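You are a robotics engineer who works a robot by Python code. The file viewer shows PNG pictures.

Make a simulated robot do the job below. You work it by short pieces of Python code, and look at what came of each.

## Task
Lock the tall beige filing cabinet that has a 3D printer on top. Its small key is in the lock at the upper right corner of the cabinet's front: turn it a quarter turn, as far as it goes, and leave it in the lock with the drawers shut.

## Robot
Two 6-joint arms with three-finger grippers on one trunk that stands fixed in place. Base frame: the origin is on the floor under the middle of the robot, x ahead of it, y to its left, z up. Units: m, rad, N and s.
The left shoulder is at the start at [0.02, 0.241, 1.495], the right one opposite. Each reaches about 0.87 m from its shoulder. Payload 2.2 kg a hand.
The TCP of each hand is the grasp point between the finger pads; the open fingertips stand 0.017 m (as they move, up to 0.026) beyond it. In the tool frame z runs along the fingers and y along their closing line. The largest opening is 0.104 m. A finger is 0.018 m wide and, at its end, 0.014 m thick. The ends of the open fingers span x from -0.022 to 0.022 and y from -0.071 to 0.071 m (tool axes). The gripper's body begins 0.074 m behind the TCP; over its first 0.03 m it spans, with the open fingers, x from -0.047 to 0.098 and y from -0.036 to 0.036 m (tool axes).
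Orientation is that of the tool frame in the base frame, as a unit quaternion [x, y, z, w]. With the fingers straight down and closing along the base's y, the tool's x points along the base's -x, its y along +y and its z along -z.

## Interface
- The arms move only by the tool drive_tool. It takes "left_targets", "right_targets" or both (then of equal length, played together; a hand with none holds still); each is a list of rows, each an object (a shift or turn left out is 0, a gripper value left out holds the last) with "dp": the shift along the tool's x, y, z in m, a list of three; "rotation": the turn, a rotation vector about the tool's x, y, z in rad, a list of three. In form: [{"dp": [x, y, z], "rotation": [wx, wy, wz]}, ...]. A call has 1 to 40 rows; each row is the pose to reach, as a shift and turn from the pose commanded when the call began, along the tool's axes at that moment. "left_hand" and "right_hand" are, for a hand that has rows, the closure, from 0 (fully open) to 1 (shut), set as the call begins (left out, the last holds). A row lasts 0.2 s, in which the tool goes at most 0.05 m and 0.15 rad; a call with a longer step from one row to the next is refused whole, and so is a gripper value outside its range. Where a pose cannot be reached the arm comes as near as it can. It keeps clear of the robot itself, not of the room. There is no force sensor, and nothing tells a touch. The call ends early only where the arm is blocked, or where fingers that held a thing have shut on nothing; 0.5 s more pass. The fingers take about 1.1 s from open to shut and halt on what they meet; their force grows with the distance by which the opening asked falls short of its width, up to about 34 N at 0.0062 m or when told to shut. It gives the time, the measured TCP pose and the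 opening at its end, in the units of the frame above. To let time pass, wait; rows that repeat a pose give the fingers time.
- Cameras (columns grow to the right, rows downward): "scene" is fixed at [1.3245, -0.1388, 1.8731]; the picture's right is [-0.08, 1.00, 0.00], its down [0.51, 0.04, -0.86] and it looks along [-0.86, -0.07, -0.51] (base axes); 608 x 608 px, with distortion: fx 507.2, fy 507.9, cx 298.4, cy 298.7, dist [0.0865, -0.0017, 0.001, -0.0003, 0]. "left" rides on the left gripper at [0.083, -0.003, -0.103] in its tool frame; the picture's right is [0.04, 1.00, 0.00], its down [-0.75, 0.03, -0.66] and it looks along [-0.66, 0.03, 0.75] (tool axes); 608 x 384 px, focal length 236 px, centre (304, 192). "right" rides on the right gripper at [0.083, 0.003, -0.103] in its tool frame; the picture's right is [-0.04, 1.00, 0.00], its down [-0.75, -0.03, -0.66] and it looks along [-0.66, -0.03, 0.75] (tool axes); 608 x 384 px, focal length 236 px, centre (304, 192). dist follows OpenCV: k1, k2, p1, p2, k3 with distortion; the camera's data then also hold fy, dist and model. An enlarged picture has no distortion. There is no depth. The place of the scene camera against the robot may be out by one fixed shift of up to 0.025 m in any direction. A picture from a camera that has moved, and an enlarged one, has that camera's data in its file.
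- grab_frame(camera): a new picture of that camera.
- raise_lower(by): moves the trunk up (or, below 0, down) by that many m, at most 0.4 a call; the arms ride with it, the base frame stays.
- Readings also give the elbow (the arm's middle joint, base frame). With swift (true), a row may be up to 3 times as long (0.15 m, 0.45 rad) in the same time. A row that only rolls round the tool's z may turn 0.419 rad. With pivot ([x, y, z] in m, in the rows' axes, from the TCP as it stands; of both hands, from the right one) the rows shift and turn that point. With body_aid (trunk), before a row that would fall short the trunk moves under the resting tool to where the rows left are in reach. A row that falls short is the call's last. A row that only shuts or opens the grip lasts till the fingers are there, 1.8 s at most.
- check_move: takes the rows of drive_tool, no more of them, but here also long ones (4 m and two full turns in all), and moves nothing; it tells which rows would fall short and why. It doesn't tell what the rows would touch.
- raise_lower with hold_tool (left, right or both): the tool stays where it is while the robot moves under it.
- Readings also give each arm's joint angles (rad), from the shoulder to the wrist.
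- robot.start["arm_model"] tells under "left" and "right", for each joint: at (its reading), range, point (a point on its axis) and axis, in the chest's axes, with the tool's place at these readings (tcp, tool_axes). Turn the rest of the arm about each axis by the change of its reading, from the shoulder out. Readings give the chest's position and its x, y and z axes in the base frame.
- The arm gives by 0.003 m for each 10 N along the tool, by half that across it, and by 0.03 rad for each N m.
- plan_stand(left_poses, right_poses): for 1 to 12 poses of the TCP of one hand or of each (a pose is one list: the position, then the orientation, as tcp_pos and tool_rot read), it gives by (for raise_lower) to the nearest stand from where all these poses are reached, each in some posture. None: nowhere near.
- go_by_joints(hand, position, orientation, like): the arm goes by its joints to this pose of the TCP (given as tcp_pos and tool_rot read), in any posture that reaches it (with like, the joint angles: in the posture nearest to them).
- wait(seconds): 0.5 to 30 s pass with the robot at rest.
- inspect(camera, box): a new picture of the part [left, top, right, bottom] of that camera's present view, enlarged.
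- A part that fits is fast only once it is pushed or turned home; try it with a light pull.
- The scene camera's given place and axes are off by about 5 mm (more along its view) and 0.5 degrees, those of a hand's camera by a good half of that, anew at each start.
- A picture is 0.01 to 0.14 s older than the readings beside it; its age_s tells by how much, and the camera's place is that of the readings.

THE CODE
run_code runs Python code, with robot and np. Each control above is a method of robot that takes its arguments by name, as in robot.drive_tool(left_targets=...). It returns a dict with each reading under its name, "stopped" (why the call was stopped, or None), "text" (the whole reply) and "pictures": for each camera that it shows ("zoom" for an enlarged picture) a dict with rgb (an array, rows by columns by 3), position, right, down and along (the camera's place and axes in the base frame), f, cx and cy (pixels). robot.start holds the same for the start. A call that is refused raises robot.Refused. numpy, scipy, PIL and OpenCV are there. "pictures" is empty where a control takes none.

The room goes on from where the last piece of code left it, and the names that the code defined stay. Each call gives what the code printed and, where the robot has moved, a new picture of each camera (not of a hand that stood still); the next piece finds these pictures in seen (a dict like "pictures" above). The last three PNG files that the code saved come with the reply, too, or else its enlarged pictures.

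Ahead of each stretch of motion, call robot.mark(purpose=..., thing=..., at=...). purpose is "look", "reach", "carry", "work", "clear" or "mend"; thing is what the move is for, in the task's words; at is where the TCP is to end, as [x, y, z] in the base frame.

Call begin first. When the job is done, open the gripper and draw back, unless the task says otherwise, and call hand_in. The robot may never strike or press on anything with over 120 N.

Request:
begin()

```text
The code runs in /workdir/runs/start0.
time_s: 0.0
left_tcp_pos: [0.6142, 0.2404, 1.2002]
left_tool_rot: [0.0, 1.0, 0.0, 0.001]
left_finger_gap: 0.1043
left_joint angles: [0.92, 0.0, 0.0, 1.073, 0.0, -1.993, 0.0]
left_elbow: [0.3138, 0.2411, 1.3116]
right_tcp_pos: [0.3975, -0.5078, 1.5107]
right_tool_rot: [0.0, 1.0, 0.0, -0.001]
right_finger_gap: 0.104
right_joint angles: [-0.119, 2.365, 0.0, 1.55, 2.367, -1.466, -0.016]
right_elbow: [0.0835, -0.4853, 1.7347]
trunk travel left (down, up): [-0.687, 0.055]
chest position: [0.0012, -0.0017, 1.4935]
chest axes: [[1.0, 0.0, -0.0011], [0.0, 1.0, 0.0001], [0.0011, -0.0001, 1.0]]
at 0 s; pictures: scene, right, left
```

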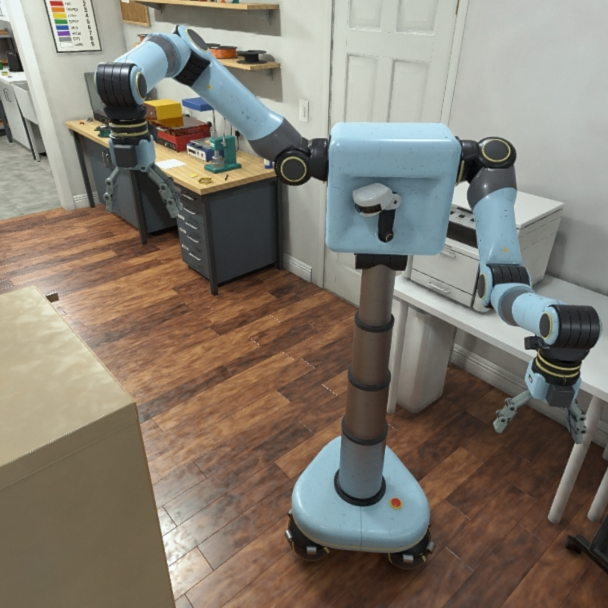

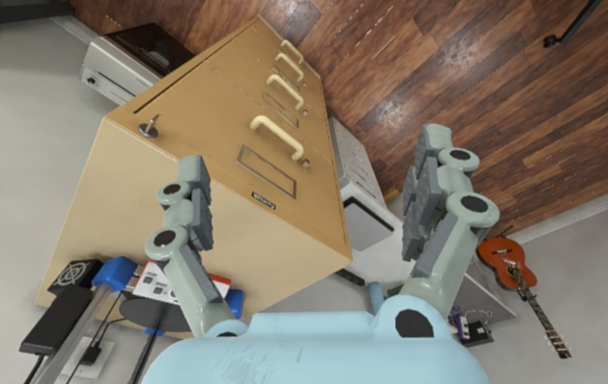

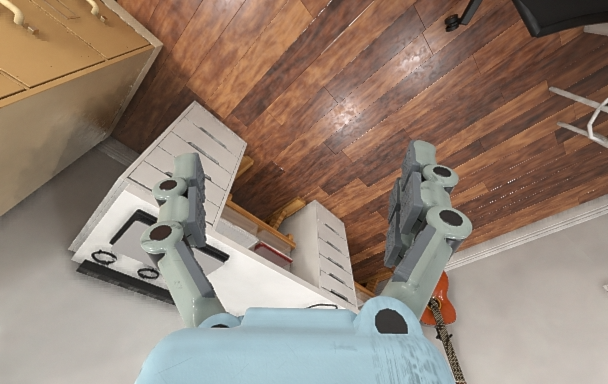

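```python
import numpy as np, cv2
from PIL import Image
print(robot.start.keys())
print(robot.start['arm_model'])
for k,p in robot.start['pictures'].items():
    print(k,{a:b for a,b in p.items() if a!='rgb'})
r1=robot.inspect(camera='right',box=[115,95,185,155])
r2=robot.inspect(camera='scene',box=[0,250,110,360])
r3=robot.inspect(camera='right',box=[90,0,370,290])
for r in (r1,r2,r3):
    print(r['text'])
    p=r['pictures']['zoom']; print(p['rgb'].shape,{a:b for a,b in p.items() if a!='rgb'})
```

```text
dict_keys(['stopped', 'text', 'time_s', 'left_tcp_pos', 'left_tool_rot', 'left_finger_gap', 'left_joint angles', 'left_elbow', 'right_tcp_pos', 'right_tool_rot', 'right_finger_gap', 'right_joint angles', 'right_elbow', 'trunk travel left (down, up)', 'chest position', 'chest axes', 'pictures', 'arm_model'])
{'left': {'at': [0.92014, 0.00017, 0.0, 1.0732, 0.00035, -1.99264, 0.00052], 'range': [[-1.15192, 2.96706], [-0.40143, 2.56563], [0.0, 0.0], [0.03491, 2.51327], [-2.86234, 2.86234], [-2.00713, 2.00713], [-3.00197, 3.00197]], 'point': [[0.0194, 0.1704, 0.0002], [0.0194, 0.2414, 0.0002], [0.1014, 0.2414, -0.0621], [0.311, 0.2414, -0.1833], [0.4159, 0.2414, -0.1694], [0.6124, 0.2414, -0.081], [0.6124, 0.2414, -0.136]], 'axis': [[0.0, -1.0, 0.0001], [0.6053, 0.0001, 0.796], [0.0, 0.0, 0.0], [0.0001, -1.0, 0.0], [-0.9119, -0.0001, -0.4105], [0.0, -1.0, 0.0003], [-0.0012, 0.0003, 1.0]], 'slides': [False, False, False, False, False, False, False], 'tcp': [0.6126, 0.2414, -0.2932], 'tool_axes': [[-1.0, -0.0005, -0.0012], [-0.0005, 1.0, -0.0003], [0.0012, -0.0003, -1.0]]}, 'right': {'at': [-0.11903, 2.36579, 0.0, 1.54933, 2.36754, -1.46643, -0.01518], 'range': [[-1.15192, 2.96706], [-0.40143, 2.56563], [0.0, 0.0], [0.03491, 2.51327], [-2.86234, 2.86234], [-2.00713, 2.00713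], [-3.00197, 3.00197]], 'point': [[0.0194, -0.17, 0.0003], [0.0194, -0.241, 0.0003], [0.0281, -0.3131, 0.0733], [0.0786, -0.4813, 0.24], [0.1813, -0.5041, 0.2512], [0.3956, -0.5074, 0.229], [0.3956, -0.5074, 0.174]], 'axis': [[0.0, -1.0, 0.0001], [-0.993, 0.0, 0.1183], [0.0, 0.0, 0.0], [0.0828, 0.7139, 0.6953], [0.9946, -0.0151, -0.103], [-0.0152, -0.9999, 0.0001], [0.0013, -0.0001, -1.0]], 'slides': [False, False, False, False, False, False, False], 'tcp': [0.3959, -0.5074, 0.0168], 'tool_axes': [[-1.0, 0.0, -0.0013], [0.0, 1.0, -0.0001], [0.0013, -0.0001, -1.0]]}}
scene {'position': array([ 1.3245, -0.1388,  1.8731]), 'right': array([-0.0806,  0.9967,  0.    ]), 'down': array([ 0.5113,  0.0413, -0.8584]), 'along': array([-0.8556, -0.0692, -0.5129]), 'f': 507.2, 'cx': 298.4, 'cy': 298.7, 'fy': 507.9, 'dist': array([ 0.0865, -0.0017,  0.001 , -0.0003,  0.    ]), 'model': 'radial', 'age_s': 0.049}
right {'position': array([ 0.3149, -0.5056,  1.6142]), 'right': array([ 4.090e-02,  9.992e-01, -9.000e-04]), 'down': array([ 0.7548, -0.0304,  0.6552]), 'along': array([ 0.6547, -0.0273, -0.7554]), 'f': 235.5, 'cx': 304.0, 'cy': 192.0, 'age_s': 0.029}
left {'position': array([0.5308, 0.2371, 1.3025]), 'right': array([-4.130e-02,  9.992e-01, -3.000e-04]), 'down': array([0.7541, 0.0314, 0.656 ]), 'along': array([ 0.6554,  0.0269, -0.7548]), 'f': 235.5, 'cx': 304.0, 'cy': 192.0, 'age_s': 0.033}
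6.40 times; it has an f, cx and cy of its own
(384, 608, 3) {'position': array([ 0.3149, -0.5056,  1.6142]), 'right': array([ 4.090e-02,  9.992e-01, -9.000e-04]), 'down': array([ 0.7548, -0.0304,  0.6552]), 'along': array([ 0.6547, -0.0273, -0.7554]), 'f': 1507.0, 'cx': 1289.6, 'cy': 620.8, 'age_s': 0.029}
5.61 times; it has an f, cx and cy of its own
(608, 608, 3) {'position': array([ 1.3245, -0.1388,  1.8731]), 'right': array([-0.0806,  0.9967,  0.    ]), 'down': array([ 0.5113,  0.0413, -0.8584]), 'along': array([-0.8556, -0.0692, -0.5129]), 'f': 2843.3, 'cx': 1638.0, 'cy': 269.4, 'age_s': 0.049}
1.32 times; it has an f, cx and cy of its own
(384, 608, 3) {'position': array([ 0.3149, -0.5056,  1.6142]), 'right': array([ 4.090e-02,  9.992e-01, -9.000e-04]), 'down': array([ 0.7548, -0.0304,  0.6552]), 'along': array([ 0.6547, -0.0273, -0.7554]), 'f': 311.8, 'cx': 402.0, 'cy': 254.2, 'age_s': 0.029}
at 0 s; pictures: 002_zoom.png, 003_zoom.png, 004_zoom.png
```

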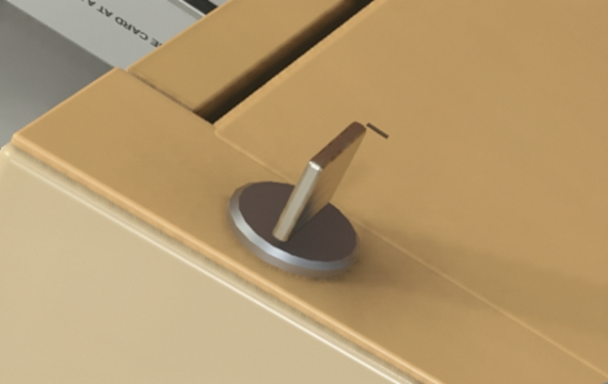

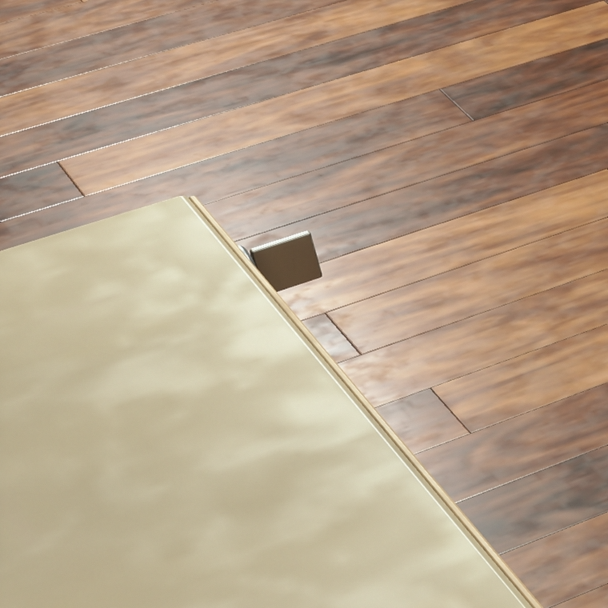

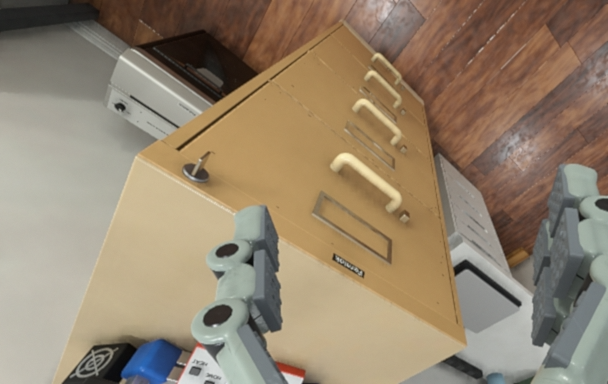

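```python
def ray(p,uv):
    u,v=uv
    fy=p.get('fy',p['f'])
    if 'dist' in p:
        K=np.array([[p['f'],0,p['cx']],[0,fy,p['cy']],[0,0,1.]])
        x,y=cv2.undistortPoints(np.array([[[u,v]]],float),K,np.array(p['dist']))[0,0]
    else:
        x,y=(u-p['cx'])/p['f'],(v-p['cy'])/fy
    d=x*np.array(p['right'])+y*np.array(p['down'])+np.array(p['along'])
    return np.array(p['position']),d/np.linalg.norm(d)
def tri(*obs):
    A=np.zeros((3,3));b=np.zeros(3);rs=[ray(p,uv) for p,uv in obs]
    for o,d in rs:
        M=np.eye(3)-np.outer(d,d);A+=M;b+=M@o
    X=np.linalg.solve(A,b)
    return X,[np.linalg.norm(np.cross(X-o,d)) for o,d in rs]
def proj(p,X):
    d=np.array(X)-p['position']
    z=d@p['along']
    return np.array([p['cx']+p['f']*(d@p['right'])/z,p['cy']+p.get('fy',p['f'])*(d@p['down'])/z])
np.set_printoptions(precision=4,suppress=True)
Z1,Z2,Z3=[r['pictures']['zoom'] for r in (r1,r2,r3)]
S0=robot.start['pictures']['scene'];R0=robot.start['pictures']['right'];L0=robot.start['pictures']['left']
print('key top outer',tri((Z1,(316,165)),(Z2,(308,233))))
print('key bot outer',tri((Z1,(360,124)),(Z2,(321,276))))
print('key top inner',tri((Z1,(280,238)),(Z2,(251,249))))
print('corner R',tri((Z1,(12,143)),(Z2,(192,196))))
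print('corner L',tri((Z3,(466,345)),(S0,(135,402))))
r4=robot.inspect(camera='right',box=[310,220,400,280])
r5=robot.inspect(camera='scene',box=[85,350,185,450])
r6=robot.inspect(camera='right',box=[200,0,350,180])
Z4,Z5,Z6=[r['pictures']['zoom'] for r in (r4,r5,r6)]
```

```text
key top outer (array([ 0.4367, -0.7108,  1.3296]), [np.float64(0.005838923493917483), np.float64(0.005838923493917004)])
key bot outer (array([ 0.4362, -0.7106,  1.3105]), [np.float64(0.005793698412724803), np.float64(0.0057936984127250415)])
key top inner (array([ 0.4516, -0.7253,  1.3304]), [np.float64(0.005972608706899735), np.float64(0.005972608706899716)])
corner R (array([ 0.4263, -0.7611,  1.3374]), [np.float64(0.0050590300784977525), np.float64(0.0050590300784980075)])
corner L (array([ 0.7537, -0.4282,  1.336 ]), [np.float64(0.006593571505997354), np.float64(0.006593571505997276)])
at 0 s; pictures: 005_zoom.png, 006_zoom.png, 007_zoom.png
```

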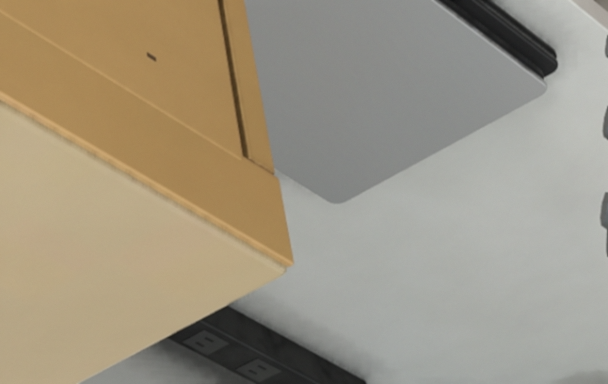

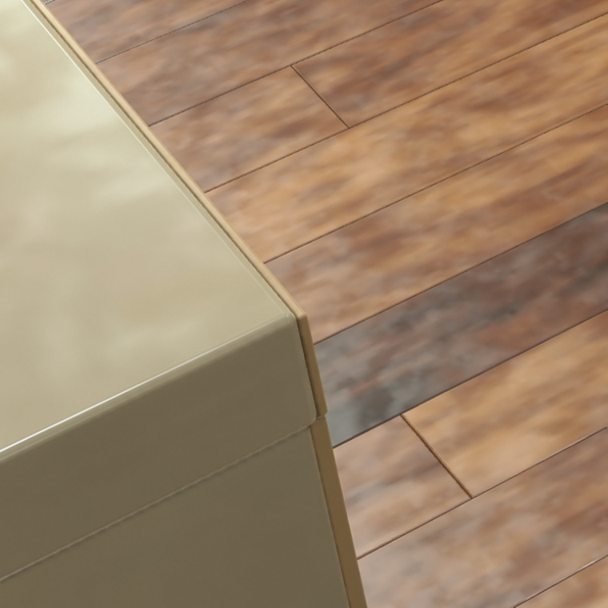

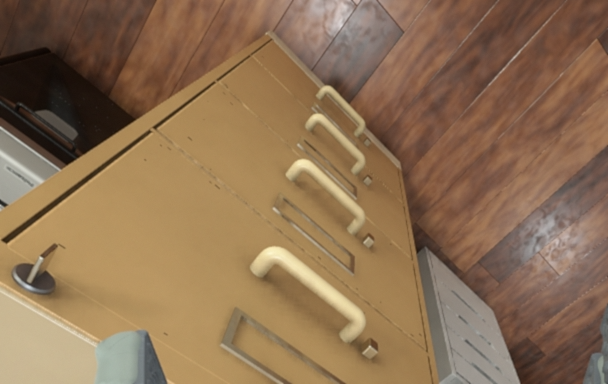

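```python
from scipy.spatial.transform import Rotation as Rot, Slerp
from scipy.optimize import least_squares
cL=tri((Z4,(292,264)),(Z5,(304,316)));cR=tri((Z1,(14,137)),(Z2,(194,196)))
print(cL,cR)
e=cL[0]-cR[0];print(e,np.degrees(np.arctan2(e[1],e[0])))
def onz(p,uv,z):
    o,d=ray(p,uv);return o+d*(z-o[2])/d[2]
for a,b in (((Z4,(292,264)),(Z1,(14,137))),((Z5,(304,316)),(Z2,(194,196)))):
    A=onz(*a,1.337);B=onz(*b,1.337);e=A-B;print(A,B,np.linalg.norm(e),np.degrees(np.arctan2(e[1],e[0])))
AM=robot.start['arm_model']['right']
chest=np.array(robot.start['chest position']);CA=np.array(robot.start['chest axes']).T
def fk(q,all=False):
    R=np.eye(3);t=np.zeros(3);pts=[]
    for i in range(7):
        ax=np.array(AM['axis'][i]);p=np.array(AM['point'][i])
        pts.append(chest+CA@(R@p+t))
        if np.linalg.norm(ax)<.5: continue
        Ri=Rot.from_rotvec(ax/np.linalg.norm(ax)*(q[i]-AM['at'][i])).as_matrix()
        t=R@(p-Ri@p)+t;R=R@Ri
    P=chest+CA@(R@np.array(AM['tcp'])+t);M=CA@R@np.array(AM['tool_axes']).T
    return (P,M,pts) if all else (P,M)
lo=np.array(AM['range'])[:,0];hi=np.array(AM['range'])[:,1];idx=[0,1,3,4,5,6]
def ik(P,M,q0):
    def f(x):
        q=np.zeros(7);q[idx]=x;p,m=fk(q)
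        return np.r_[p-P,0.3*Rot.from_matrix(m@M.T).as_rotvec()]
    s=least_squares(f,np.clip(np.array(q0)[idx],lo[idx]+1e-4,hi[idx]-1e-4),bounds=(lo[idx],hi[idx]))
    q=np.zeros(7);q[idx]=s.x;return q,np.linalg.norm(s.fun)
th=np.radians(45.4)
ey=np.array([np.cos(th),np.sin(th),0]);ez=np.array([np.sin(th),-np.cos(th),0]);ex=np.cross(ey,ez)
MG=np.c_[ex,ey,ez];K0=np.array([0.4365,-0.7107,1.32])
rng=np.random.default_rng(0)
for name,P in (('pre',K0-0.07*ez),('grasp',K0)):
  for roll in (0,np.pi):
    sols=[]
    for i in range(40):
        q,er=ik(P,MG@Rot.from_rotvec([0,0,roll]).as_matrix(),rng.uniform(lo,hi))
        if er<1e-3 and not any(np.allclose(q,s,atol=.02) for s in sols): sols.append(q)
    for s in sols: print(name,round(roll,2),s,fk(s,True)[2][3])
```

```text
(array([ 0.7547, -0.4268,  1.3372]), [np.float64(0.006859519993362472), np.float64(0.006859519993362343)]) (array([ 0.4254, -0.7607,  1.3368]), [np.float64(0.005235515557885929), np.float64(0.0052355155578862255)])
[0.3293 0.3339 0.0003] 45.39583997207557
[ 0.7508 -0.4208  1.337 ] [ 0.4234 -0.7536  1.337 ] 0.4668580214198521 45.46815556466894
[ 0.7552 -0.4341  1.337 ] [ 0.4201 -0.7685  1.337 ] 0.4734150399126254 44.94875148176064
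at 0 s; pictures: none, as the robot has not moved
```

```python
print(fk(np.array(AM['at'])))
for name,P in (('pre',K0-0.07*ez),('grasp',K0)):
    res=[ik(P,MG,rng.uniform(lo,hi)) for i in range(30)]
    res.sort(key=lambda a:a[1])
    for q,er in res[:30:4]: print(name,q,round(er,4))
qG=Rot.from_matrix(MG).as_quat()
def pose(P,M): return list(map(float,P))+list(map(float,Rot.from_matrix(M).as_quat()))
Rz=lambda a:Rot.from_rotvec([0,0,a]).as_matrix()
print(robot.plan_stand(right_poses=[pose(K0-0.07*ez,MG),pose(K0,MG),pose(K0,MG@Rz(np.pi/2)),pose(K0,MG@Rz(-np.pi/2))])['text'])
```

```text
(array([ 0.3971, -0.5091,  1.5098]), array([[-1.    , -0.    ,  0.0002],
       [ 0.    ,  1.    ,  0.    ],
       [-0.0002,  0.    , -1.    ]]))
pre [-0.6888  1.5705  0.      1.9747 -0.4887 -1.4356  2.2162] 0.0508
pre [-0.6888  1.5706  0.      1.9747 -0.4887 -1.4357  2.2162] 0.0508
pre [-0.6888  1.5705  0.      1.9747 -0.4887 -1.4356  2.2162] 0.0508
pre [-0.6888  1.5706  0.      1.9747 -0.4887 -1.4357  2.2163] 0.0508
pre [-0.6887  1.5709  0.      1.9747  2.6532  1.4357 -0.9252] 0.0509
pre [-0.6887  1.5709  0.      1.9747  2.6532  1.4357 -0.9252] 0.0509
pre [-1.0042  2.2849  0.      1.9802 -2.8623  1.7008 -0.3967] 0.114
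pre [ 0.7525  0.9369  0.      0.0349  2.8623 -0.8915 -2.2989] 0.2633
grasp [-0.5876  1.5706  0.      1.766  -0.4595 -1.156   2.2252] 0.0263
grasp [-0.5875  1.5706  0.      1.766  -0.4595 -1.156   2.2252] 0.0263
grasp [-0.5875  1.5706  0.      1.766  -0.4595 -1.156   2.2252] 0.0263
grasp [-0.5875  1.5709  0.      1.7659  2.6823  1.1558 -0.9163] 0.0264
grasp [-0.9856  2.2587  0.      1.7145 -2.8623  1.3951 -0.5007] 0.1078
grasp [0.8159 0.763  0.     0.0349 0.3106 0.8039 0.2252] 0.1966
grasp [0.7695 0.6858 0.     1.5777 2.8623 1.5082 3.002 ] 0.3306
grasp [2.9671 1.6316 0.     0.0349 2.8623 1.428  1.7258] 0.4031
by: -0.5
at 0 s; pictures: scene
```

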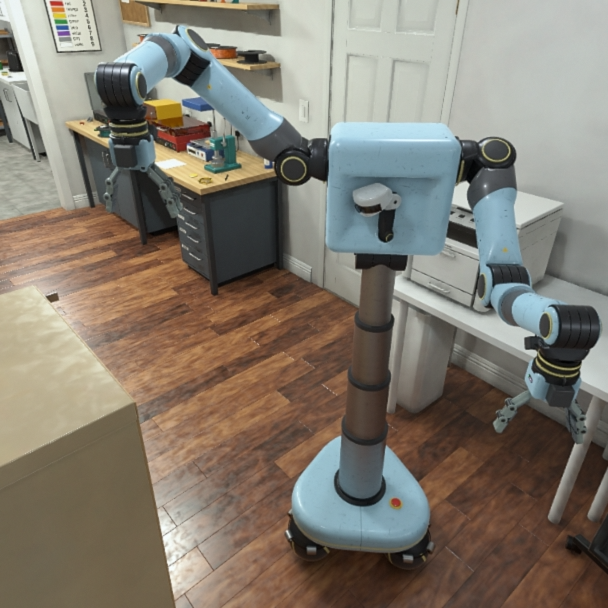

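```python
chest0=chest.copy()
for by in (0.055,-0.5,-0.56,-0.62):
  chest=chest0+[0,0,by]
  for name,P in (('pre',K0-0.07*ez),('grasp',K0)):
   for roll in (0,np.pi):
    sols=[]
    for i in range(25):
        q,er=ik(P,MG@Rz(roll),rng.uniform(lo,hi))
        if er<1e-3 and not any(np.allclose(q,s,atol=.02) for s in sols): sols.append(q)
    for s in sols: print(by,name,round(roll,2),s,fk(s,True)[2][3])
chest=chest0.copy()
for uv in ((195,101),(246,143),(163,45),(316,200),(344,225),(452,22)): print(uv,onz(L0,uv,0))
for uv in ((125,180),(215,232),(520,20)): print(uv,onz(L0,uv,0.72),onz(L0,uv,0.5))
```

```text
0.055 grasp 0 [-0.6052  1.4545  0.      1.7357  2.5607  1.0806 -0.9033] [ 0.0229 -0.5836  1.4987]
0.055 grasp 0 [-0.6022  1.4508  0.      1.7354 -0.5824 -1.079   2.2348] [ 0.0224 -0.5834  1.4977]
0.055 grasp 3.14 [-0.6075  1.4574  0.      1.7361  2.5621  1.0822  2.2407] [ 0.0234 -0.5837  1.4995]
0.055 grasp 3.14 [-0.6043  1.4537  0.      1.7358 -0.581  -1.0805 -0.9045] [ 0.0228 -0.5835  1.4985]
-0.5 pre 0 [ 0.5178  2.1517  0.      1.7303 -2.1925  0.99   -2.0866] [-0.0461 -0.5296  1.1725]
-0.5 pre 0 [ 0.5173  2.1523  0.      1.7304  0.9492 -0.99    1.0557] [-0.0461 -0.5295  1.1727]
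-0.5 pre 0 [ 1.4603  0.989   0.      1.7302  0.2075 -1.6477  0.111 ] [ 0.2114 -0.5294  1.0031]
-0.5 pre 3.14 [ 0.5167  2.1533  0.      1.7298  0.9499 -0.9894 -2.0857] [-0.0461 -0.5293  1.173 ]
-0.5 pre 3.14 [ 0.5172  2.1527  0.      1.7297 -2.1917  0.9894  1.0552] [-0.0461 -0.5294  1.1728]
-0.5 grasp 0 [ 0.2759  2.2196  0.      1.4861  0.986  -0.7668  1.0913] [-0.0065 -0.5162  1.2016]
-0.5 grasp 0 [ 1.5032  0.9218  0.      1.4859  0.1434 -1.4383  0.0358] [ 0.2296 -0.5161  1.01  ]
-0.5 grasp 0 [ 0.2763  2.2191  0.      1.486  -2.1555  0.7666 -2.0509] [-0.0065 -0.5162  1.2015]
-0.5 grasp 3.14 [ 0.2759  2.2198  0.      1.4854 -2.1547  0.7662  1.0905] [-0.0065 -0.5161  1.2017]
-0.5 grasp 3.14 [ 0.2755  2.2203  0.      1.4856  0.9869 -0.7664 -2.0504] [-0.0064 -0.516   1.2018]
-0.56 pre 0 [ 0.3914  2.3659  0.      1.5337  1.1943 -0.8381  0.9942] [-0.0446 -0.483   1.1719]
-0.56 pre 0 [ 0.3918  2.3655  0.      1.5336 -1.9473  0.838  -2.1479] [-0.0446 -0.4831  1.1718]
-0.56 pre 0 [ 1.7357  0.7755  0.      1.5334 -0.0096 -1.6501 -0.1155] [ 0.2574 -0.483   1.0038]
-0.56 pre 3.14 [ 0.391   2.3666  0.      1.533   1.1952 -0.8377 -2.1477] [-0.0445 -0.4828  1.1721]
-0.56 pre 3.14 [ 0.3914  2.3661  0.      1.5329 -1.9465  0.8376  0.9934] [-0.0446 -0.4829  1.172 ]
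-0.56 grasp 0 [ 0.1659  2.3841  0.      1.2764  1.2807 -0.6643  0.9362] [ 0.0096 -0.4785  1.1847]
-0.56 grasp 0 [ 1.7749  0.7573  0.      1.2761 -0.0315 -1.4207 -0.1346] [ 0.2587 -0.4785  1.014 ]
-0.56 grasp 0 [ 0.1663  2.3838  0.      1.2764 -1.8609  0.6641 -2.2058] [ 0.0095 -0.4786  1.1846]
-0.56 grasp 3.14 [ 0.1655  2.3847  0.      1.2756  1.2818 -0.664  -2.206 ] [ 0.0097 -0.4784  1.1849]
-0.56 grasp 3.14 [ 0.1658  2.3843  0.      1.2756 -1.8599  0.6639  0.9351] [ 0.0096 -0.4785  1.1848]
-0.62 pre 0 [ 1.9735  0.627   0.      1.291  -0.1852 -1.5784 -0.2371] [ 0.2644 -0.4441  1.0105]
-0.62 pre 0 [ 0.2718  2.5142  0.      1.2913 -1.6565  0.7516 -2.3352] [-0.0245 -0.4442  1.1496]
-0.62 pre 0 [ 0.2715  2.5145  0.      1.2912  1.4853 -0.7518  0.8066] [-0.0244 -0.4441  1.1497]
-0.62 pre 3.14 [ 1.9742  0.6265  0.      1.2902 -0.1858 -1.578   2.9042] [ 0.2644 -0.4439  1.0107]
-0.62 pre 3.14 [ 0.2714  2.5146  0.      1.2905 -1.6555  0.7514  0.8057] [-0.0244 -0.444   1.1497]
-0.62 pre 3.14 [ 0.271   2.515   0.      1.2904  1.4863 -0.7516 -2.3357] [-0.0243 -0.4439  1.1498]
-0.62 grasp 0 [ 2.0374  0.6305  0.      0.9956 -0.199  -1.3322 -0.2256] [ 0.2546 -0.445   1.0255]
-0.62 grasp 0 [ 0.0347  2.5107  0.      0.996  -1.4751  0.6235 -2.4987] [ 0.0416 -0.4451  1.1518]
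-0.62 grasp 0 [ 0.0343  2.5111  0.      0.9957  1.6669 -0.6237  0.6429] [ 0.0417 -0.445   1.1518]
-0.62 grasp 3.14 [ 0.0342  2.5111  0.      0.995  -1.4738  0.6235  0.6419] [ 0.0417 -0.445   1.1518]
-0.62 grasp 3.14 [ 0.0338  2.5115  0.      0.9947  1.6682 -0.6237 -2.4997] [ 0.0418 -0.4449  1.1519]
-0.62 grasp 3.14 [ 2.0382  0.6301  0.      0.9945 -0.1996 -1.3318  2.9159] [ 0.2545 -0.4449  1.0257]
(195, 101) [ 1.0258 -0.3413  0.    ]
(246, 143) [ 1.2742 -0.0928  0.    ]
(163, 45) [ 0.7651 -0.4241  0.    ]
(316, 200) [1.738  0.3774 0.    ]
(344, 225) [2.0123 0.632  0.    ]
(452, 22) [0.621  0.9073 0.    ]
(125, 180) [ 1.0101 -0.3056  0.72  ] [ 1.1911 -0.5106  0.5   ]
(215, 232) [ 1.2544 -0.0757  0.72  ] [ 1.5277 -0.1938  0.5   ]
(520, 20) [0.5623 0.6715 0.72  ] [0.5742 0.8356 0.5   ]
at 0 s; pictures: none, as the robot has not moved
```

```python
PRE=K0-0.055*ez
robot.mark(purpose='reach',thing='small key in the filing cabinet lock',at=[float(v) for v in PRE])
r=robot.raise_lower(by=-0.4);print(r['stopped'])
if not r['stopped']:
    r=robot.raise_lower(by=-0.1)
print(r['text'])
def cur(r): return np.array(r['right_tcp_pos']),Rot.from_quat(r['right_tool_rot']).as_matrix()
def rows_to(P0,M0,P1,M1,n,ease=True):
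    dp=M0.T@(P1-P0);w=Rot.from_matrix(M0.T@M1).as_rotvec()
    ts=np.arange(1,n+1)/n
    if ease: ts=0.5*ts+0.5*(ts*ts*(3-2*ts))
    return [{'dp':[float(v) for v in dp*t],'rotation':[float(v) for v in w*t]} for t in ts]
P,M=cur(r)
rows=rows_to(P,M,PRE,MG,16)
print(rows[-1])
print(robot.check_move(right_targets=rows)['text'])
```

```text
None
time_s: 7.9
left_tcp_pos: [0.5946, 0.2408, 0.5865]
left_tool_rot: [0.001, 0.995, 0.002, -0.1]
left_finger_gap: 0.1043
left_joint angles: [0.927, 0.0, 0.0, 1.115, -0.002, -2.012, 0.0]
left_elbow: [0.321, 0.2402, 0.7487]
right_tcp_pos: [0.3962, -0.5067, 1.0109]
right_tool_rot: [0.001, 1.0, 0.0, 0.003]
right_finger_gap: 0.104
right_joint angles: [0.372, 2.176, 0.0, 1.726, 2.189, -1.621, 0.129]
right_elbow: [0.0802, -0.5213, 1.1887]
trunk travel left (down, up): [-0.187, 0.555]
chest position: [0.0585, 0.0003, 0.9946]
chest axes: [[0.9744, 0.0, -0.2248], [0.0001, 1.0, 0.0001], [0.2248, -0.0002, 0.9744]]
the left hand was carried 0.012 m aside
{'dp': [-0.0033238860101309047, -0.1653771196317854, -0.30908661263955833], 'rotation': [0.6083373243239738, -1.478607556655246, 0.6046893496207302]}
every row is in reach
at 8 s; pictures: scene, right, left
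```

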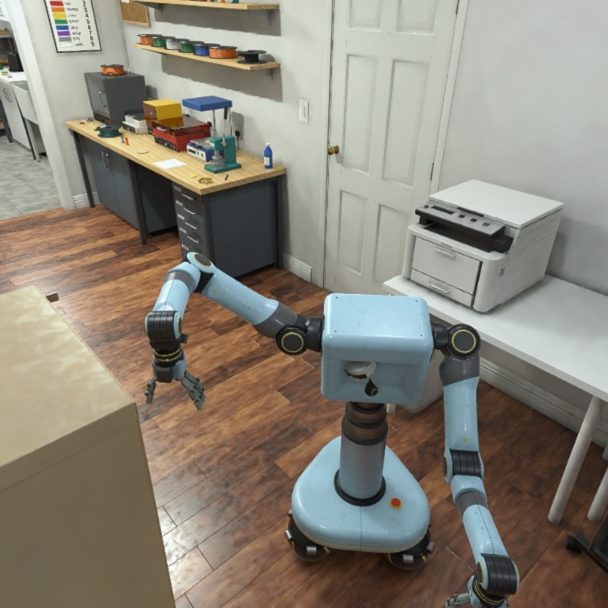

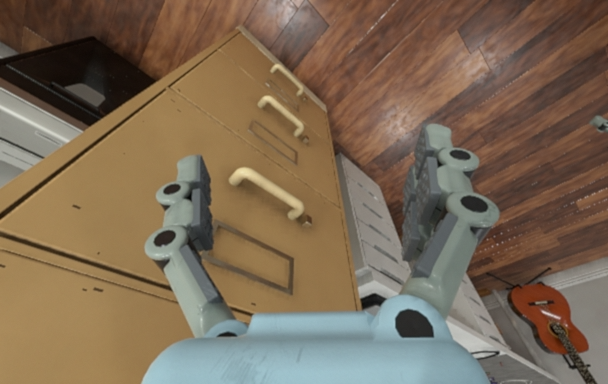

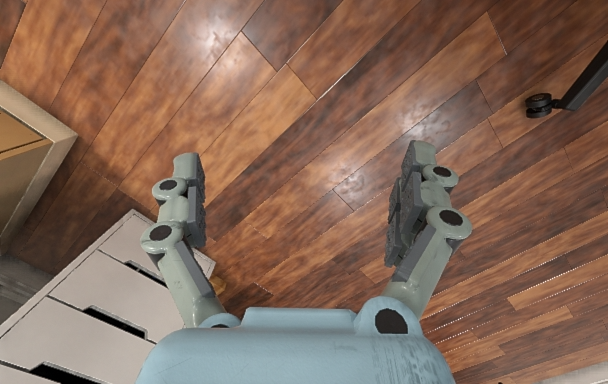

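```python
R1=seen['right']
chest=np.array(r['chest position']);CA=np.array(r['chest axes']).T
q=np.array(r['right_joint angles']);print(fk(q)[0])
for row in rows:
    q,er=ik(P+M@np.array(row['dp']),M@Rot.from_rotvec(row['rotation']).as_matrix(),q);print(q,round(er,4))
print(ik(K0,MG,q))
for s in (1,-1):
    rr=rows+rows_to(P,M,K0,MG,1)+[rows_to(P,M,K0,MG@Rz(s*a),1)[0] for a in (.4,.8,1.2,1.6,1.7)]
    print(robot.check_move(right_targets=rr)['text'])
z7=robot.inspect(camera='right',box=[0,20,260,280]);z8=robot.inspect(camera='right',box=[140,15,380,180]);z9=robot.inspect(camera='left',box=[0,70,150,200])
```

```text
[ 0.3965 -0.5072  1.0114]
[ 0.4243  2.1601  0.      1.7353  2.1496 -1.6195  0.1591] 0.0
[ 0.4865  2.143   0.      1.7422  2.1013 -1.6162  0.1911] 0.0
[ 0.5555  2.1256  0.      1.7497  2.044  -1.6095  0.2262] 0.0
[ 0.6271  2.1091  0.      1.7575  1.979  -1.5979  0.2628] 0.0
[ 0.6979  2.0941  0.      1.7656  1.9069 -1.58    0.3004] 0.0
[ 0.7648  2.0804  0.      1.7739  1.8284 -1.5552  0.3389] 0.0
[ 0.8257  2.0674  0.      1.7822  1.7437 -1.5238  0.379 ] 0.0
[ 0.8788  2.0544  0.      1.7902  1.653  -1.4866  0.4212] 0.0
[ 0.9231  2.0409  0.      1.7972  1.5572 -1.4447  0.4662] 0.0
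[ 0.9575  2.0273  0.      1.8024  1.4575 -1.3992  0.5141] 0.0
[ 0.9814  2.0145  0.      1.8048  1.3563 -1.3512  0.5652] 0.0
[ 0.9947  2.0038  0.      1.8036  1.2566 -1.3018  0.6195] 0.0
[ 0.9978  1.9968  0.      1.7988  1.1616 -1.2524  0.6765] 0.0
[ 0.9923  1.9941  0.      1.7907  1.0747 -1.2051  0.735 ] 0.0
[ 0.9811  1.9954  0.      1.7804  0.9992 -1.1628  0.792 ] 0.0
[ 0.9677  1.9991  0.      1.7699  0.9385 -1.1286  0.8427] 0.0
(array([ 0.7669,  2.0708,  0.    ,  1.5957,  0.9655, -0.9281,  0.8893]), np.float64(1.3186066152287272e-08))
every row is in reach
every row is in reach
at 8 s; pictures: scene, 016_zoom.png, 017_zoom.png, 018_zoom.png
```

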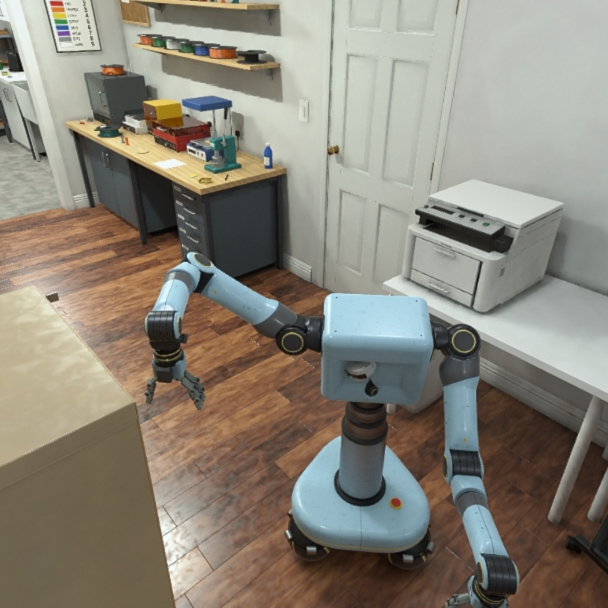

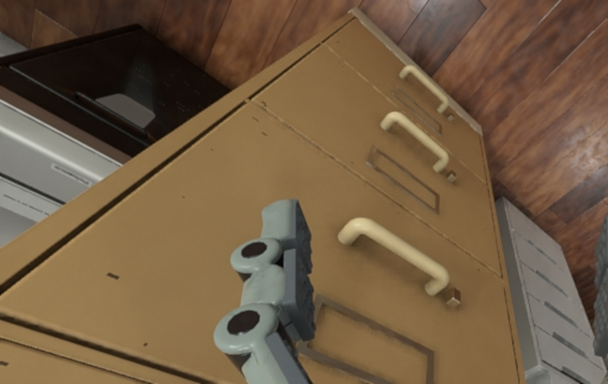

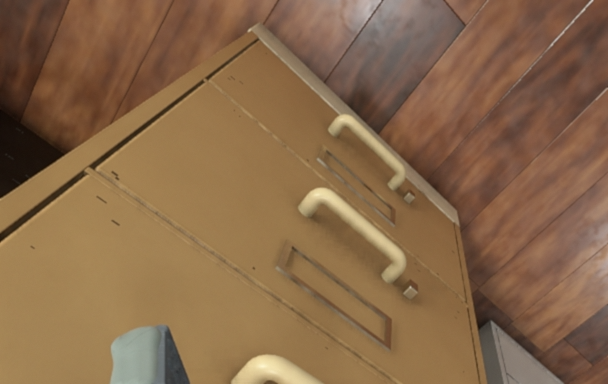

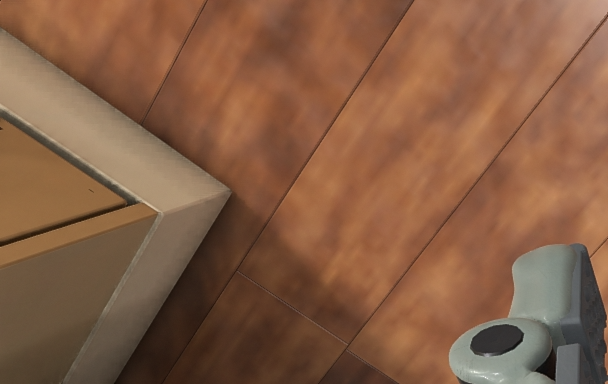

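```python
robot.mark(purpose='reach',thing='small key in the filing cabinet lock',at=[float(v) for v in PRE])
r=robot.drive_tool(right_targets=rows,right_hand=0.78)
print(r['text'])
Pc,Mc=PRE.copy(),MG.copy()
```

```text
time_s: 11.5
left_tcp_pos: [0.5961, 0.2404, 0.5844]
left_tool_rot: [0.001, 0.995, 0.002, -0.1]
left_finger_gap: 0.1043
left_joint angles: [0.927, -0.002, 0.0, 1.11, -0.002, -2.009, 0.0]
left_elbow: [0.321, 0.2402, 0.7487]
right_tcp_pos: [0.4001, -0.6735, 1.3195]
right_tool_rot: [0.269, 0.657, -0.268, 0.651]
right_finger_gap: 0.0234
right_joint angles: [0.951, 2.019, 0.0, 1.759, 0.956, -1.119, 0.848]
right_elbow: [0.003, -0.5503, 1.1234]
right joints allow a turn about the tool's z of: [2.094, -3.84]
trunk travel left (down, up): [-0.187, 0.555]
chest position: [0.0589, 0.0002, 0.9944]
chest axes: [[0.9743, 0.0, -0.2252], [0.0, 1.0, 0.0002], [0.2252, -0.0002, 0.9743]]
at 12 s; pictures: scene, right
```

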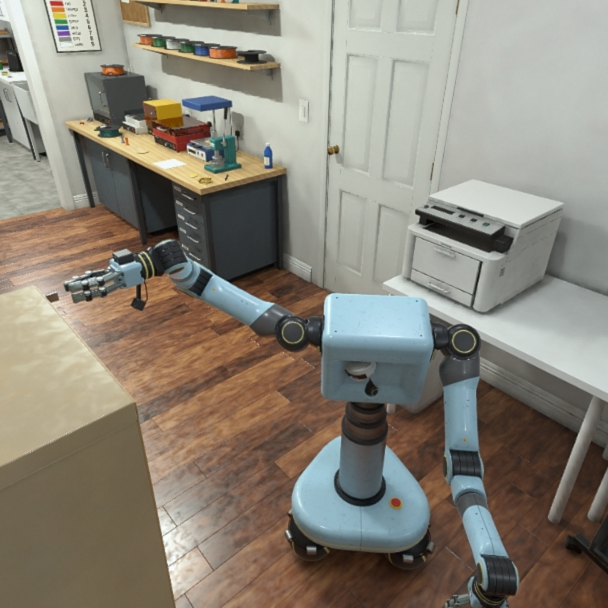

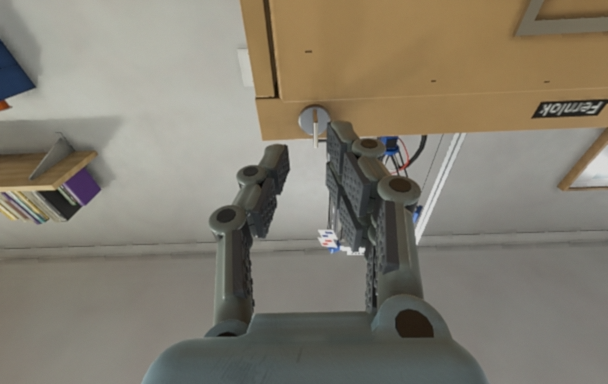

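```python
R2=seen['right'];S2=seen['scene'];rpre=r
A1=robot.inspect(camera='right',box=[264,96,365,160])['pictures']['zoom']
A2=robot.inspect(camera='scene',box=[25,240,125,340])['pictures']['zoom']
A3=robot.inspect(camera='right',box=[220,90,400,260])['pictures']['zoom']
for p in (A1,A2,A3): print({a:b for a,b in p.items() if a!='rgb'})
```

```text
{'position': array([ 0.3272, -0.5984,  1.2396]), 'right': array([0.7021, 0.7111, 0.0374]), 'down': array([-0.4807,  0.4346,  0.7616]), 'along': array([ 0.5253, -0.5528,  0.647 ]), 'f': 1412.8, 'cx': 241.0, 'cy': 576.0, 'age_s': 0.023}
{'position': array([ 1.3245, -0.1388,  1.8731]), 'right': array([-0.0806,  0.9967,  0.    ]), 'down': array([ 0.5113,  0.0413, -0.8584]), 'along': array([-0.8556, -0.0692, -0.5129]), 'f': 3119.4, 'cx': 1652.1, 'cy': 357.1, 'age_s': 0.043}
{'position': array([ 0.3272, -0.5984,  1.2396]), 'right': array([0.7021, 0.7111, 0.0374]), 'down': array([-0.4807,  0.4346,  0.7616]), 'along': array([ 0.5253, -0.5528,  0.647 ]), 'f': 531.9, 'cx': 290.4, 'cy': 230.4, 'age_s': 0.023}
at 12 s; pictures: 022_zoom.png, 023_zoom.png, 024_zoom.png
```

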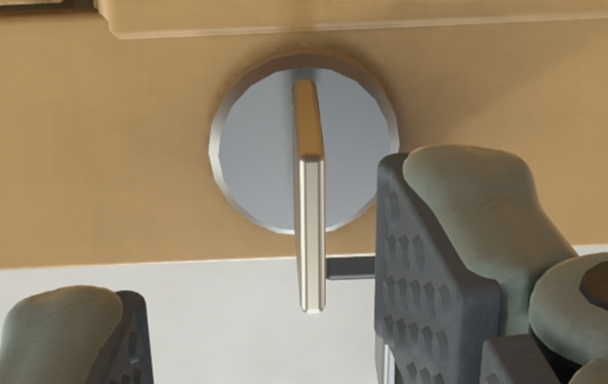

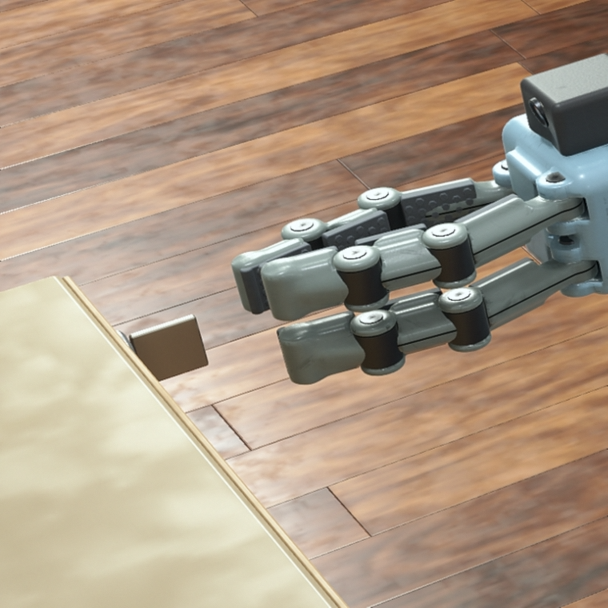

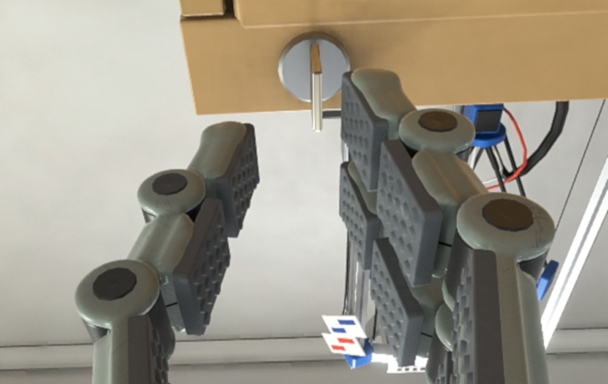

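```python
P2,M2=cur(rpre)
T=lambda X:M2.T@(X-P2)
print('cmd vs meas',M2.T@(PRE-P2),Rot.from_matrix(M2.T@MG).as_rotvec())
for n,o in {'top outer':((Z1,(316,165)),(A1,(313,311))),'bot outer':((Z1,(359,124)),(A1,(312,157))),'face':((Z1,(297,222)),(A1,(305,149))),'corner':((Z1,(14,137)),(A3,(197,114)))}.items():
    X,e=tri(*o);print(n,X,T(X),np.round(e,4))
print('with scene')
for n,o in {'top outer':((A2,(193,316)),(A1,(313,311))),'bot outer':((A2,(207,363)),(A1,(312,157))),'corner':((A2,(67,277)),(A3,(197,114)))}.items():
    X,e=tri(*o);print(n,X,T(X),np.round(e,4))
B1=robot.inspect(camera='right',box=[250,130,351,194])['pictures']['zoom']
B2=robot.inspect(camera='right',box=[235,160,380,260])['pictures']['zoom']
def big(p,box,s,name):
    im=Image.fromarray(p['rgb']).crop(box);im=im.resize((im.width*s,im.height*s),Image.BICUBIC);im.save(name)
Image.fromarray(B1['rgb']).resize((1216,768),Image.BICUBIC).save('b1.png')
Image.fromarray(A3['rgb']).resize((1216,768),Image.BICUBIC).save('a3.png')
big(A2,(100,170,500,410),3,'a2.png')
```

```text
cmd vs meas [-0.0005 -0.0009 -0.003 ] [-0.0007 -0.0084  0.0019]
top outer [ 0.4373 -0.7033  1.3272] [-0.0081  0.0049  0.0473] [0.0028 0.0028]
bot outer [ 0.4371 -0.7035  1.3076] [0.0115 0.0047 0.0475] [0.0031 0.0031]
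face [ 0.454  -0.7201  1.3169] [0.002  0.0047 0.0711] [0.003 0.003]
corner [ 0.4264 -0.7542  1.3346] [-0.0157 -0.0389  0.0753] [0.0026 0.0026]
with scene
top outer [ 0.4475 -0.71    1.3365] [-0.0175  0.0073  0.0592] [0.0027 0.0027]
bot outer [ 0.4468 -0.7102  1.316 ] [0.003  0.0067 0.059 ] [0.0038 0.0038]
corner [ 0.4329 -0.7613  1.3416] [-0.0227 -0.0394  0.0848] [0.0024 0.0024]
at 12 s; pictures: b1.png, a3.png, a2.png
```

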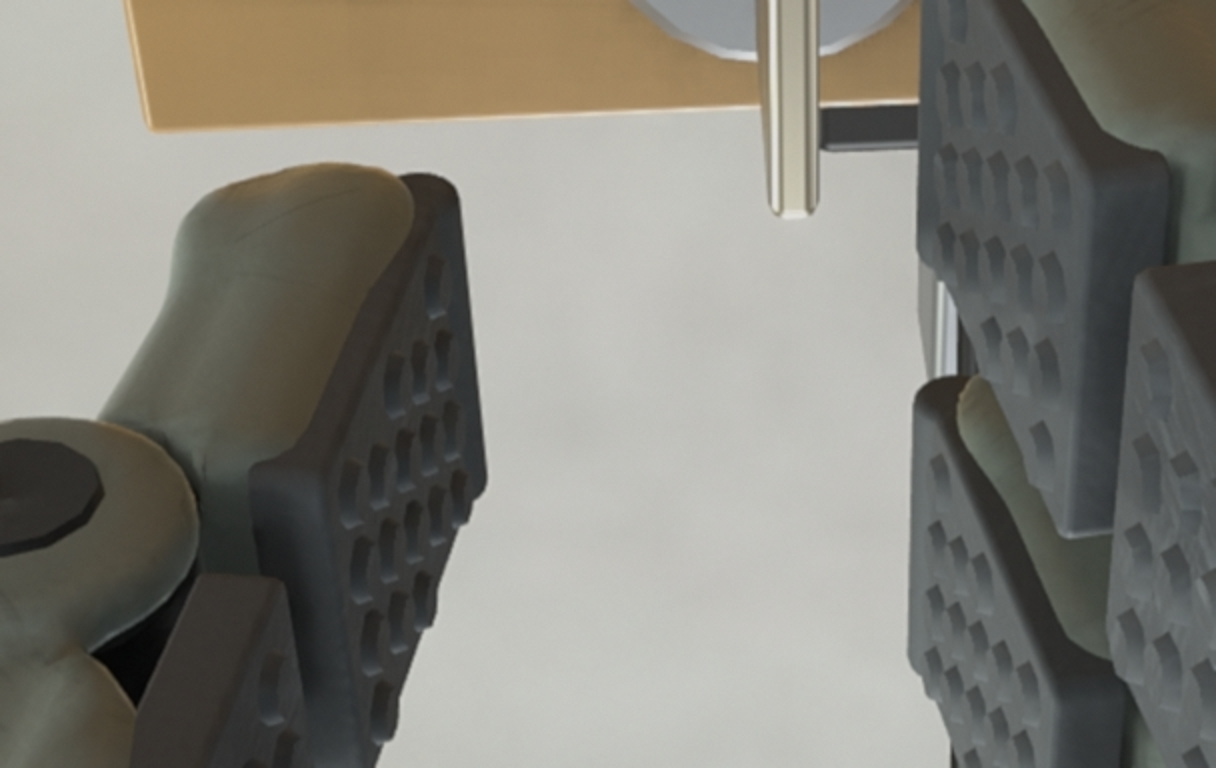

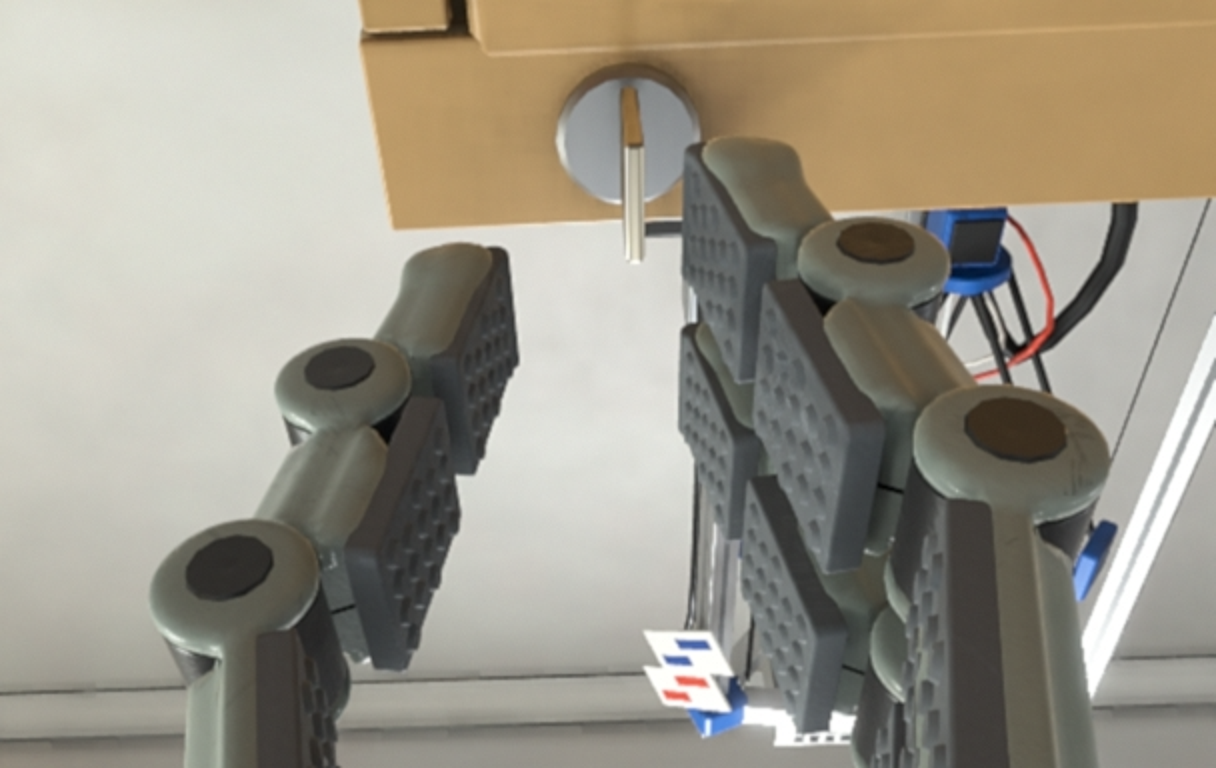

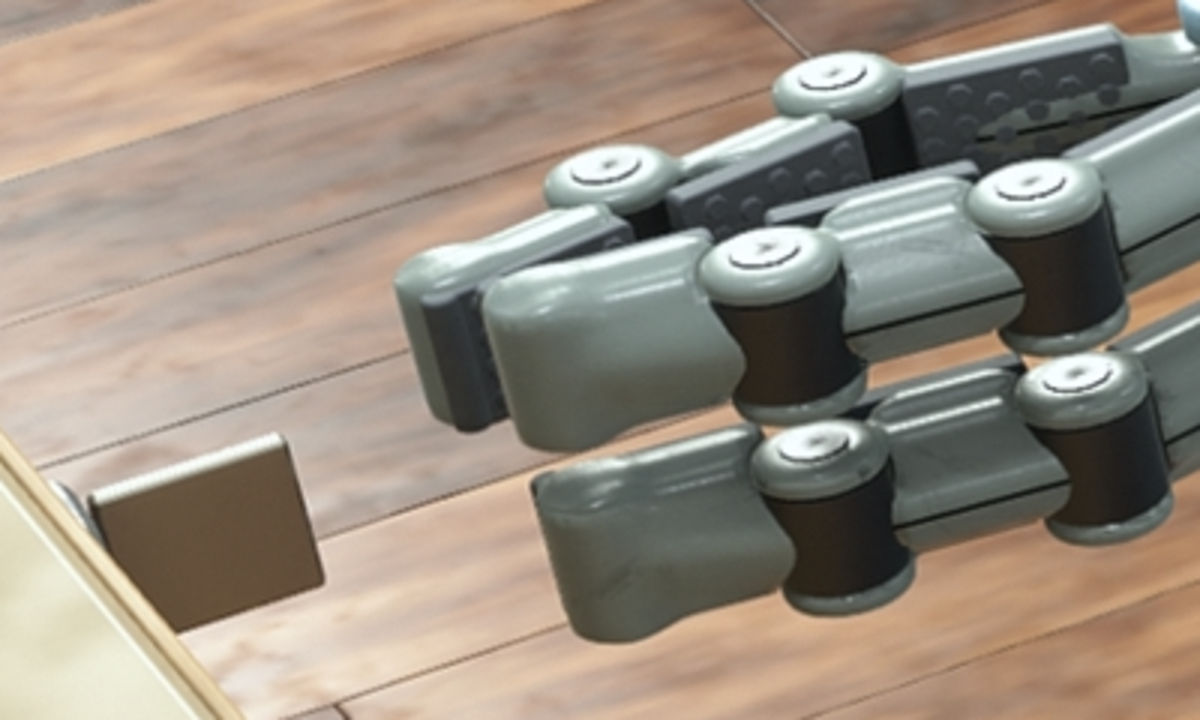

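```python
P0,M0=cur(robot.start)
a2=lambda u,v:(100+u/3-1/3,170+v/3-1/3)
h=lambda u,v:(u/2-.25,v/2-.25)
# static points
pts={'kt':[(Z1,(316,165),'h'),(A1,(313,311),'h'),(Z2,(308,232),'s'),(A2,a2(281,436),'s')],
     'kb':[(Z1,(359,124),'h'),(A1,(312,157),'h'),(A2,a2(319,580),'s')],
     'face':[(Z1,(297,222),'h'),(A1,(305,149),'h')],
     'cR':[(Z1,(14,137),'h'),(B1,h(148,130),'h'),(Z2,(194,196),'s')],
     'cL':[(Z4,(292,264),'h'),(Z5,(304,316),'s')]}
g=0.0117
fing=[((0.009,-g),B1,h(456,182),'h'),((-0.009,-g),B1,h(486,492),'h'),((0.022,g),A3,h(686,147),'h'),((0.004,g),B1,h(918,258),'h'),((-0.004,g),B1,h(916,385),'h'),((-0.022,g),B1,h(908,665),'h'),
      ((-0.009,-g),A2,a2(455,295),'s'),((0.009,-g),A2,a2(485,430),'s')]
fing=[(a,b,c,d,P2,M2) for a,b,c,d in fing]
def cam(p,c):
    R=np.c_[p['right'],p['down'],p['along']]
    q=dict(p);q['position']=np.array(p['position'])+R@c[:3]
    R=R@Rot.from_rotvec(c[3:]).as_matrix();q['right'],q['down'],q['along']=R.T;return q
def solve(pts,fing):
    names=list(pts)
    x0=np.r_[np.zeros(12),0.025,np.concatenate([tri(*[(p,uv) for p,uv,_ in pts[n]])[0] for n in names])]
    def f(x):
        C={'h':x[:6],'s':x[6:12]};res=[x[:3]/.003,x[3:6]/.005,x[6:9]/.012,x[9:12]/.009,[(x[12]-.024)/.003]]
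        for i,n in enumerate(names):
            X=x[13+3*i:16+3*i]
            for p,uv,c in pts[n]:
                d=np.linalg.norm(X-p['position']);sig=(0.001 if (p is Z1 or p is Z4) else 0.0004)*p['f']/d
                res.append((proj(cam(p,C[c]),X)-uv)/sig)
        for xy,p,uv,c,Pp,Mm in fing:
            X=Pp+Mm@np.r_[xy,x[12]];d=np.linalg.norm(X-p['position'])
            res.append((proj(cam(p,C[c]),X)-uv)/(0.0006*p['f']/d))
        return np.concatenate(res)
    s=least_squares(f,x0,x_scale=0.001);cov=np.linalg.inv(s.jac.T@s.jac);sd=np.sqrt(np.diag(cov))
    print('cost',s.cost,'hand',s.x[:6],'scene',s.x[6:12],'ztip',s.x[12],sd[12]);print(np.round(s.fun,1))
    out={n:s.x[13+3*i:16+3*i] for i,n in enumerate(names)}
    for i,n in enumerate(names): print(n,out[n],T(out[n]),sd[13+3*i:16+3*i])
    return s.x,out
X,O=solve(pts,fing)
e=O['cL']-O['cR'];print(np.degrees(np.arctan2(e[1],e[0])),e)
```

```text
cost 9.297546934374674 hand [-0.0023 -0.0004  0.005  -0.004   0.0073  0.0019] scene [ 0.0139  0.0024  0.0023 -0.0036 -0.0008  0.0004] ztip 0.020904417243380158 0.0009285851833817316
[-0.8 -0.1  1.7 -0.8  1.5  0.4  1.2  0.2  0.2 -0.4 -0.1  0.  -1.   0.1
  0.2 -0.1 -0.3  0.2 -0.6 -0.1  0.4  0.3  0.5 -0.2 -0.2  0.1 -0.2  0.5
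  0.3 -0.3  0.1  0.1 -0.4  0.3 -0.4 -0.1 -0.5 -0.3  0.1  0.1  0.  -1.1
  0.3 -1.2 -0.4  0.6  0.2  0.6 -0.   0.4  0.7  0.4 -0.  -0.8  1.1  0.5
  0.4]
kt [ 0.438  -0.702   1.3276] [-0.0085  0.0064  0.0469] [0.0006 0.0007 0.0004]
kb [ 0.438  -0.7021  1.3085] [0.0106 0.0063 0.0472] [0.0006 0.0008 0.0004]
face [ 0.4544 -0.7182  1.3178] [0.0011 0.0064 0.07  ] [0.0008 0.0009 0.0006]
cR [ 0.4268 -0.751   1.3347] [-0.0157 -0.0364  0.0734] [0.0006 0.0008 0.0005]
cL [ 0.7574 -0.4197  1.3337] [-0.0157  0.4316  0.0758] [0.0031 0.0017 0.0022]
45.06240626984993 [ 0.3306  0.3313 -0.001 ]
at 12 s; pictures: none, as the robot has not moved
```

```python
goal=np.array([0.001,0.0064,0.044]);w=np.array([0.001,-0.006,0.001])
robot.mark(purpose='reach',thing='small key in the filing cabinet lock',at=[float(v) for v in P2+M2@goal])
rows=[{'dp':[float(goal[0]*a),float(goal[1]*a),float(goal[2]*b)],'rotation':[float(v) for v in w*a]} for a,b in ((.45,.2),(.85,.48),(1,.74),(1,.92),(1,1))]
r=robot.drive_tool(right_targets=rows);print(r['text'])
P3,M3=cur(r);print(T(P3),Rot.from_matrix(M3.T@MG).as_rotvec())
C1=robot.inspect(camera='right',box=[240,110,370,192])['pictures']['zoom']
C2=robot.inspect(camera='scene',box=[15,245,115,345])['pictures']['zoom']
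for n in O: print(n,M3.T@(O[n]-P3),proj(cam(C1,X[:6]),O[n]),proj(cam(C2,X[6:12]),O[n]))
```

```text
time_s: 13.0
left_tcp_pos: [0.5962, 0.2403, 0.5843]
left_tool_rot: [0.001, 0.995, 0.002, -0.101]
left_finger_gap: 0.1043
left_joint angles: [0.927, -0.002, 0.0, 1.11, -0.002, -2.009, 0.0]
left_elbow: [0.321, 0.2402, 0.7487]
right_tcp_pos: [0.4362, -0.6982, 1.3183]
right_tool_rot: [0.268, 0.654, -0.268, 0.654]
right_finger_gap: 0.0234
right_joint angles: [0.784, 2.073, 0.0, 1.637, 0.953, -0.96, 0.915]
right_elbow: [0.0191, -0.5415, 1.1459]
right joints allow a turn about the tool's z of: [2.094, -3.84]
trunk travel left (down, up): [-0.187, 0.555]
chest position: [0.0589, 0.0002, 0.9944]
chest axes: [[0.9743, 0.0001, -0.2253], [0.0, 1.0, 0.0002], [0.2253, -0.0002, 0.9743]]
[0.0008 0.0078 0.0431] [0.0006 0.     0.    ]
kt [-0.0093 -0.0014  0.004 ] [314.8028 378.9932] [251.6544 285.1254]
kb [ 0.0098 -0.0016  0.004 ] [309.0112 248.4475] [264.5911 332.5601]
face [ 0.0005 -0.0015  0.027 ] [309.5558 208.5399] [189.997  332.1165]
cR [-0.0164 -0.0442  0.0304] [ 18.3675 304.939 ] [126.0613 245.7144]
cL [-0.0154  0.4238  0.0334] [3380.2941  180.0539] [721.283  953.4102]
at 13 s; pictures: scene, right, 028_zoom.png, 029_zoom.png
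```

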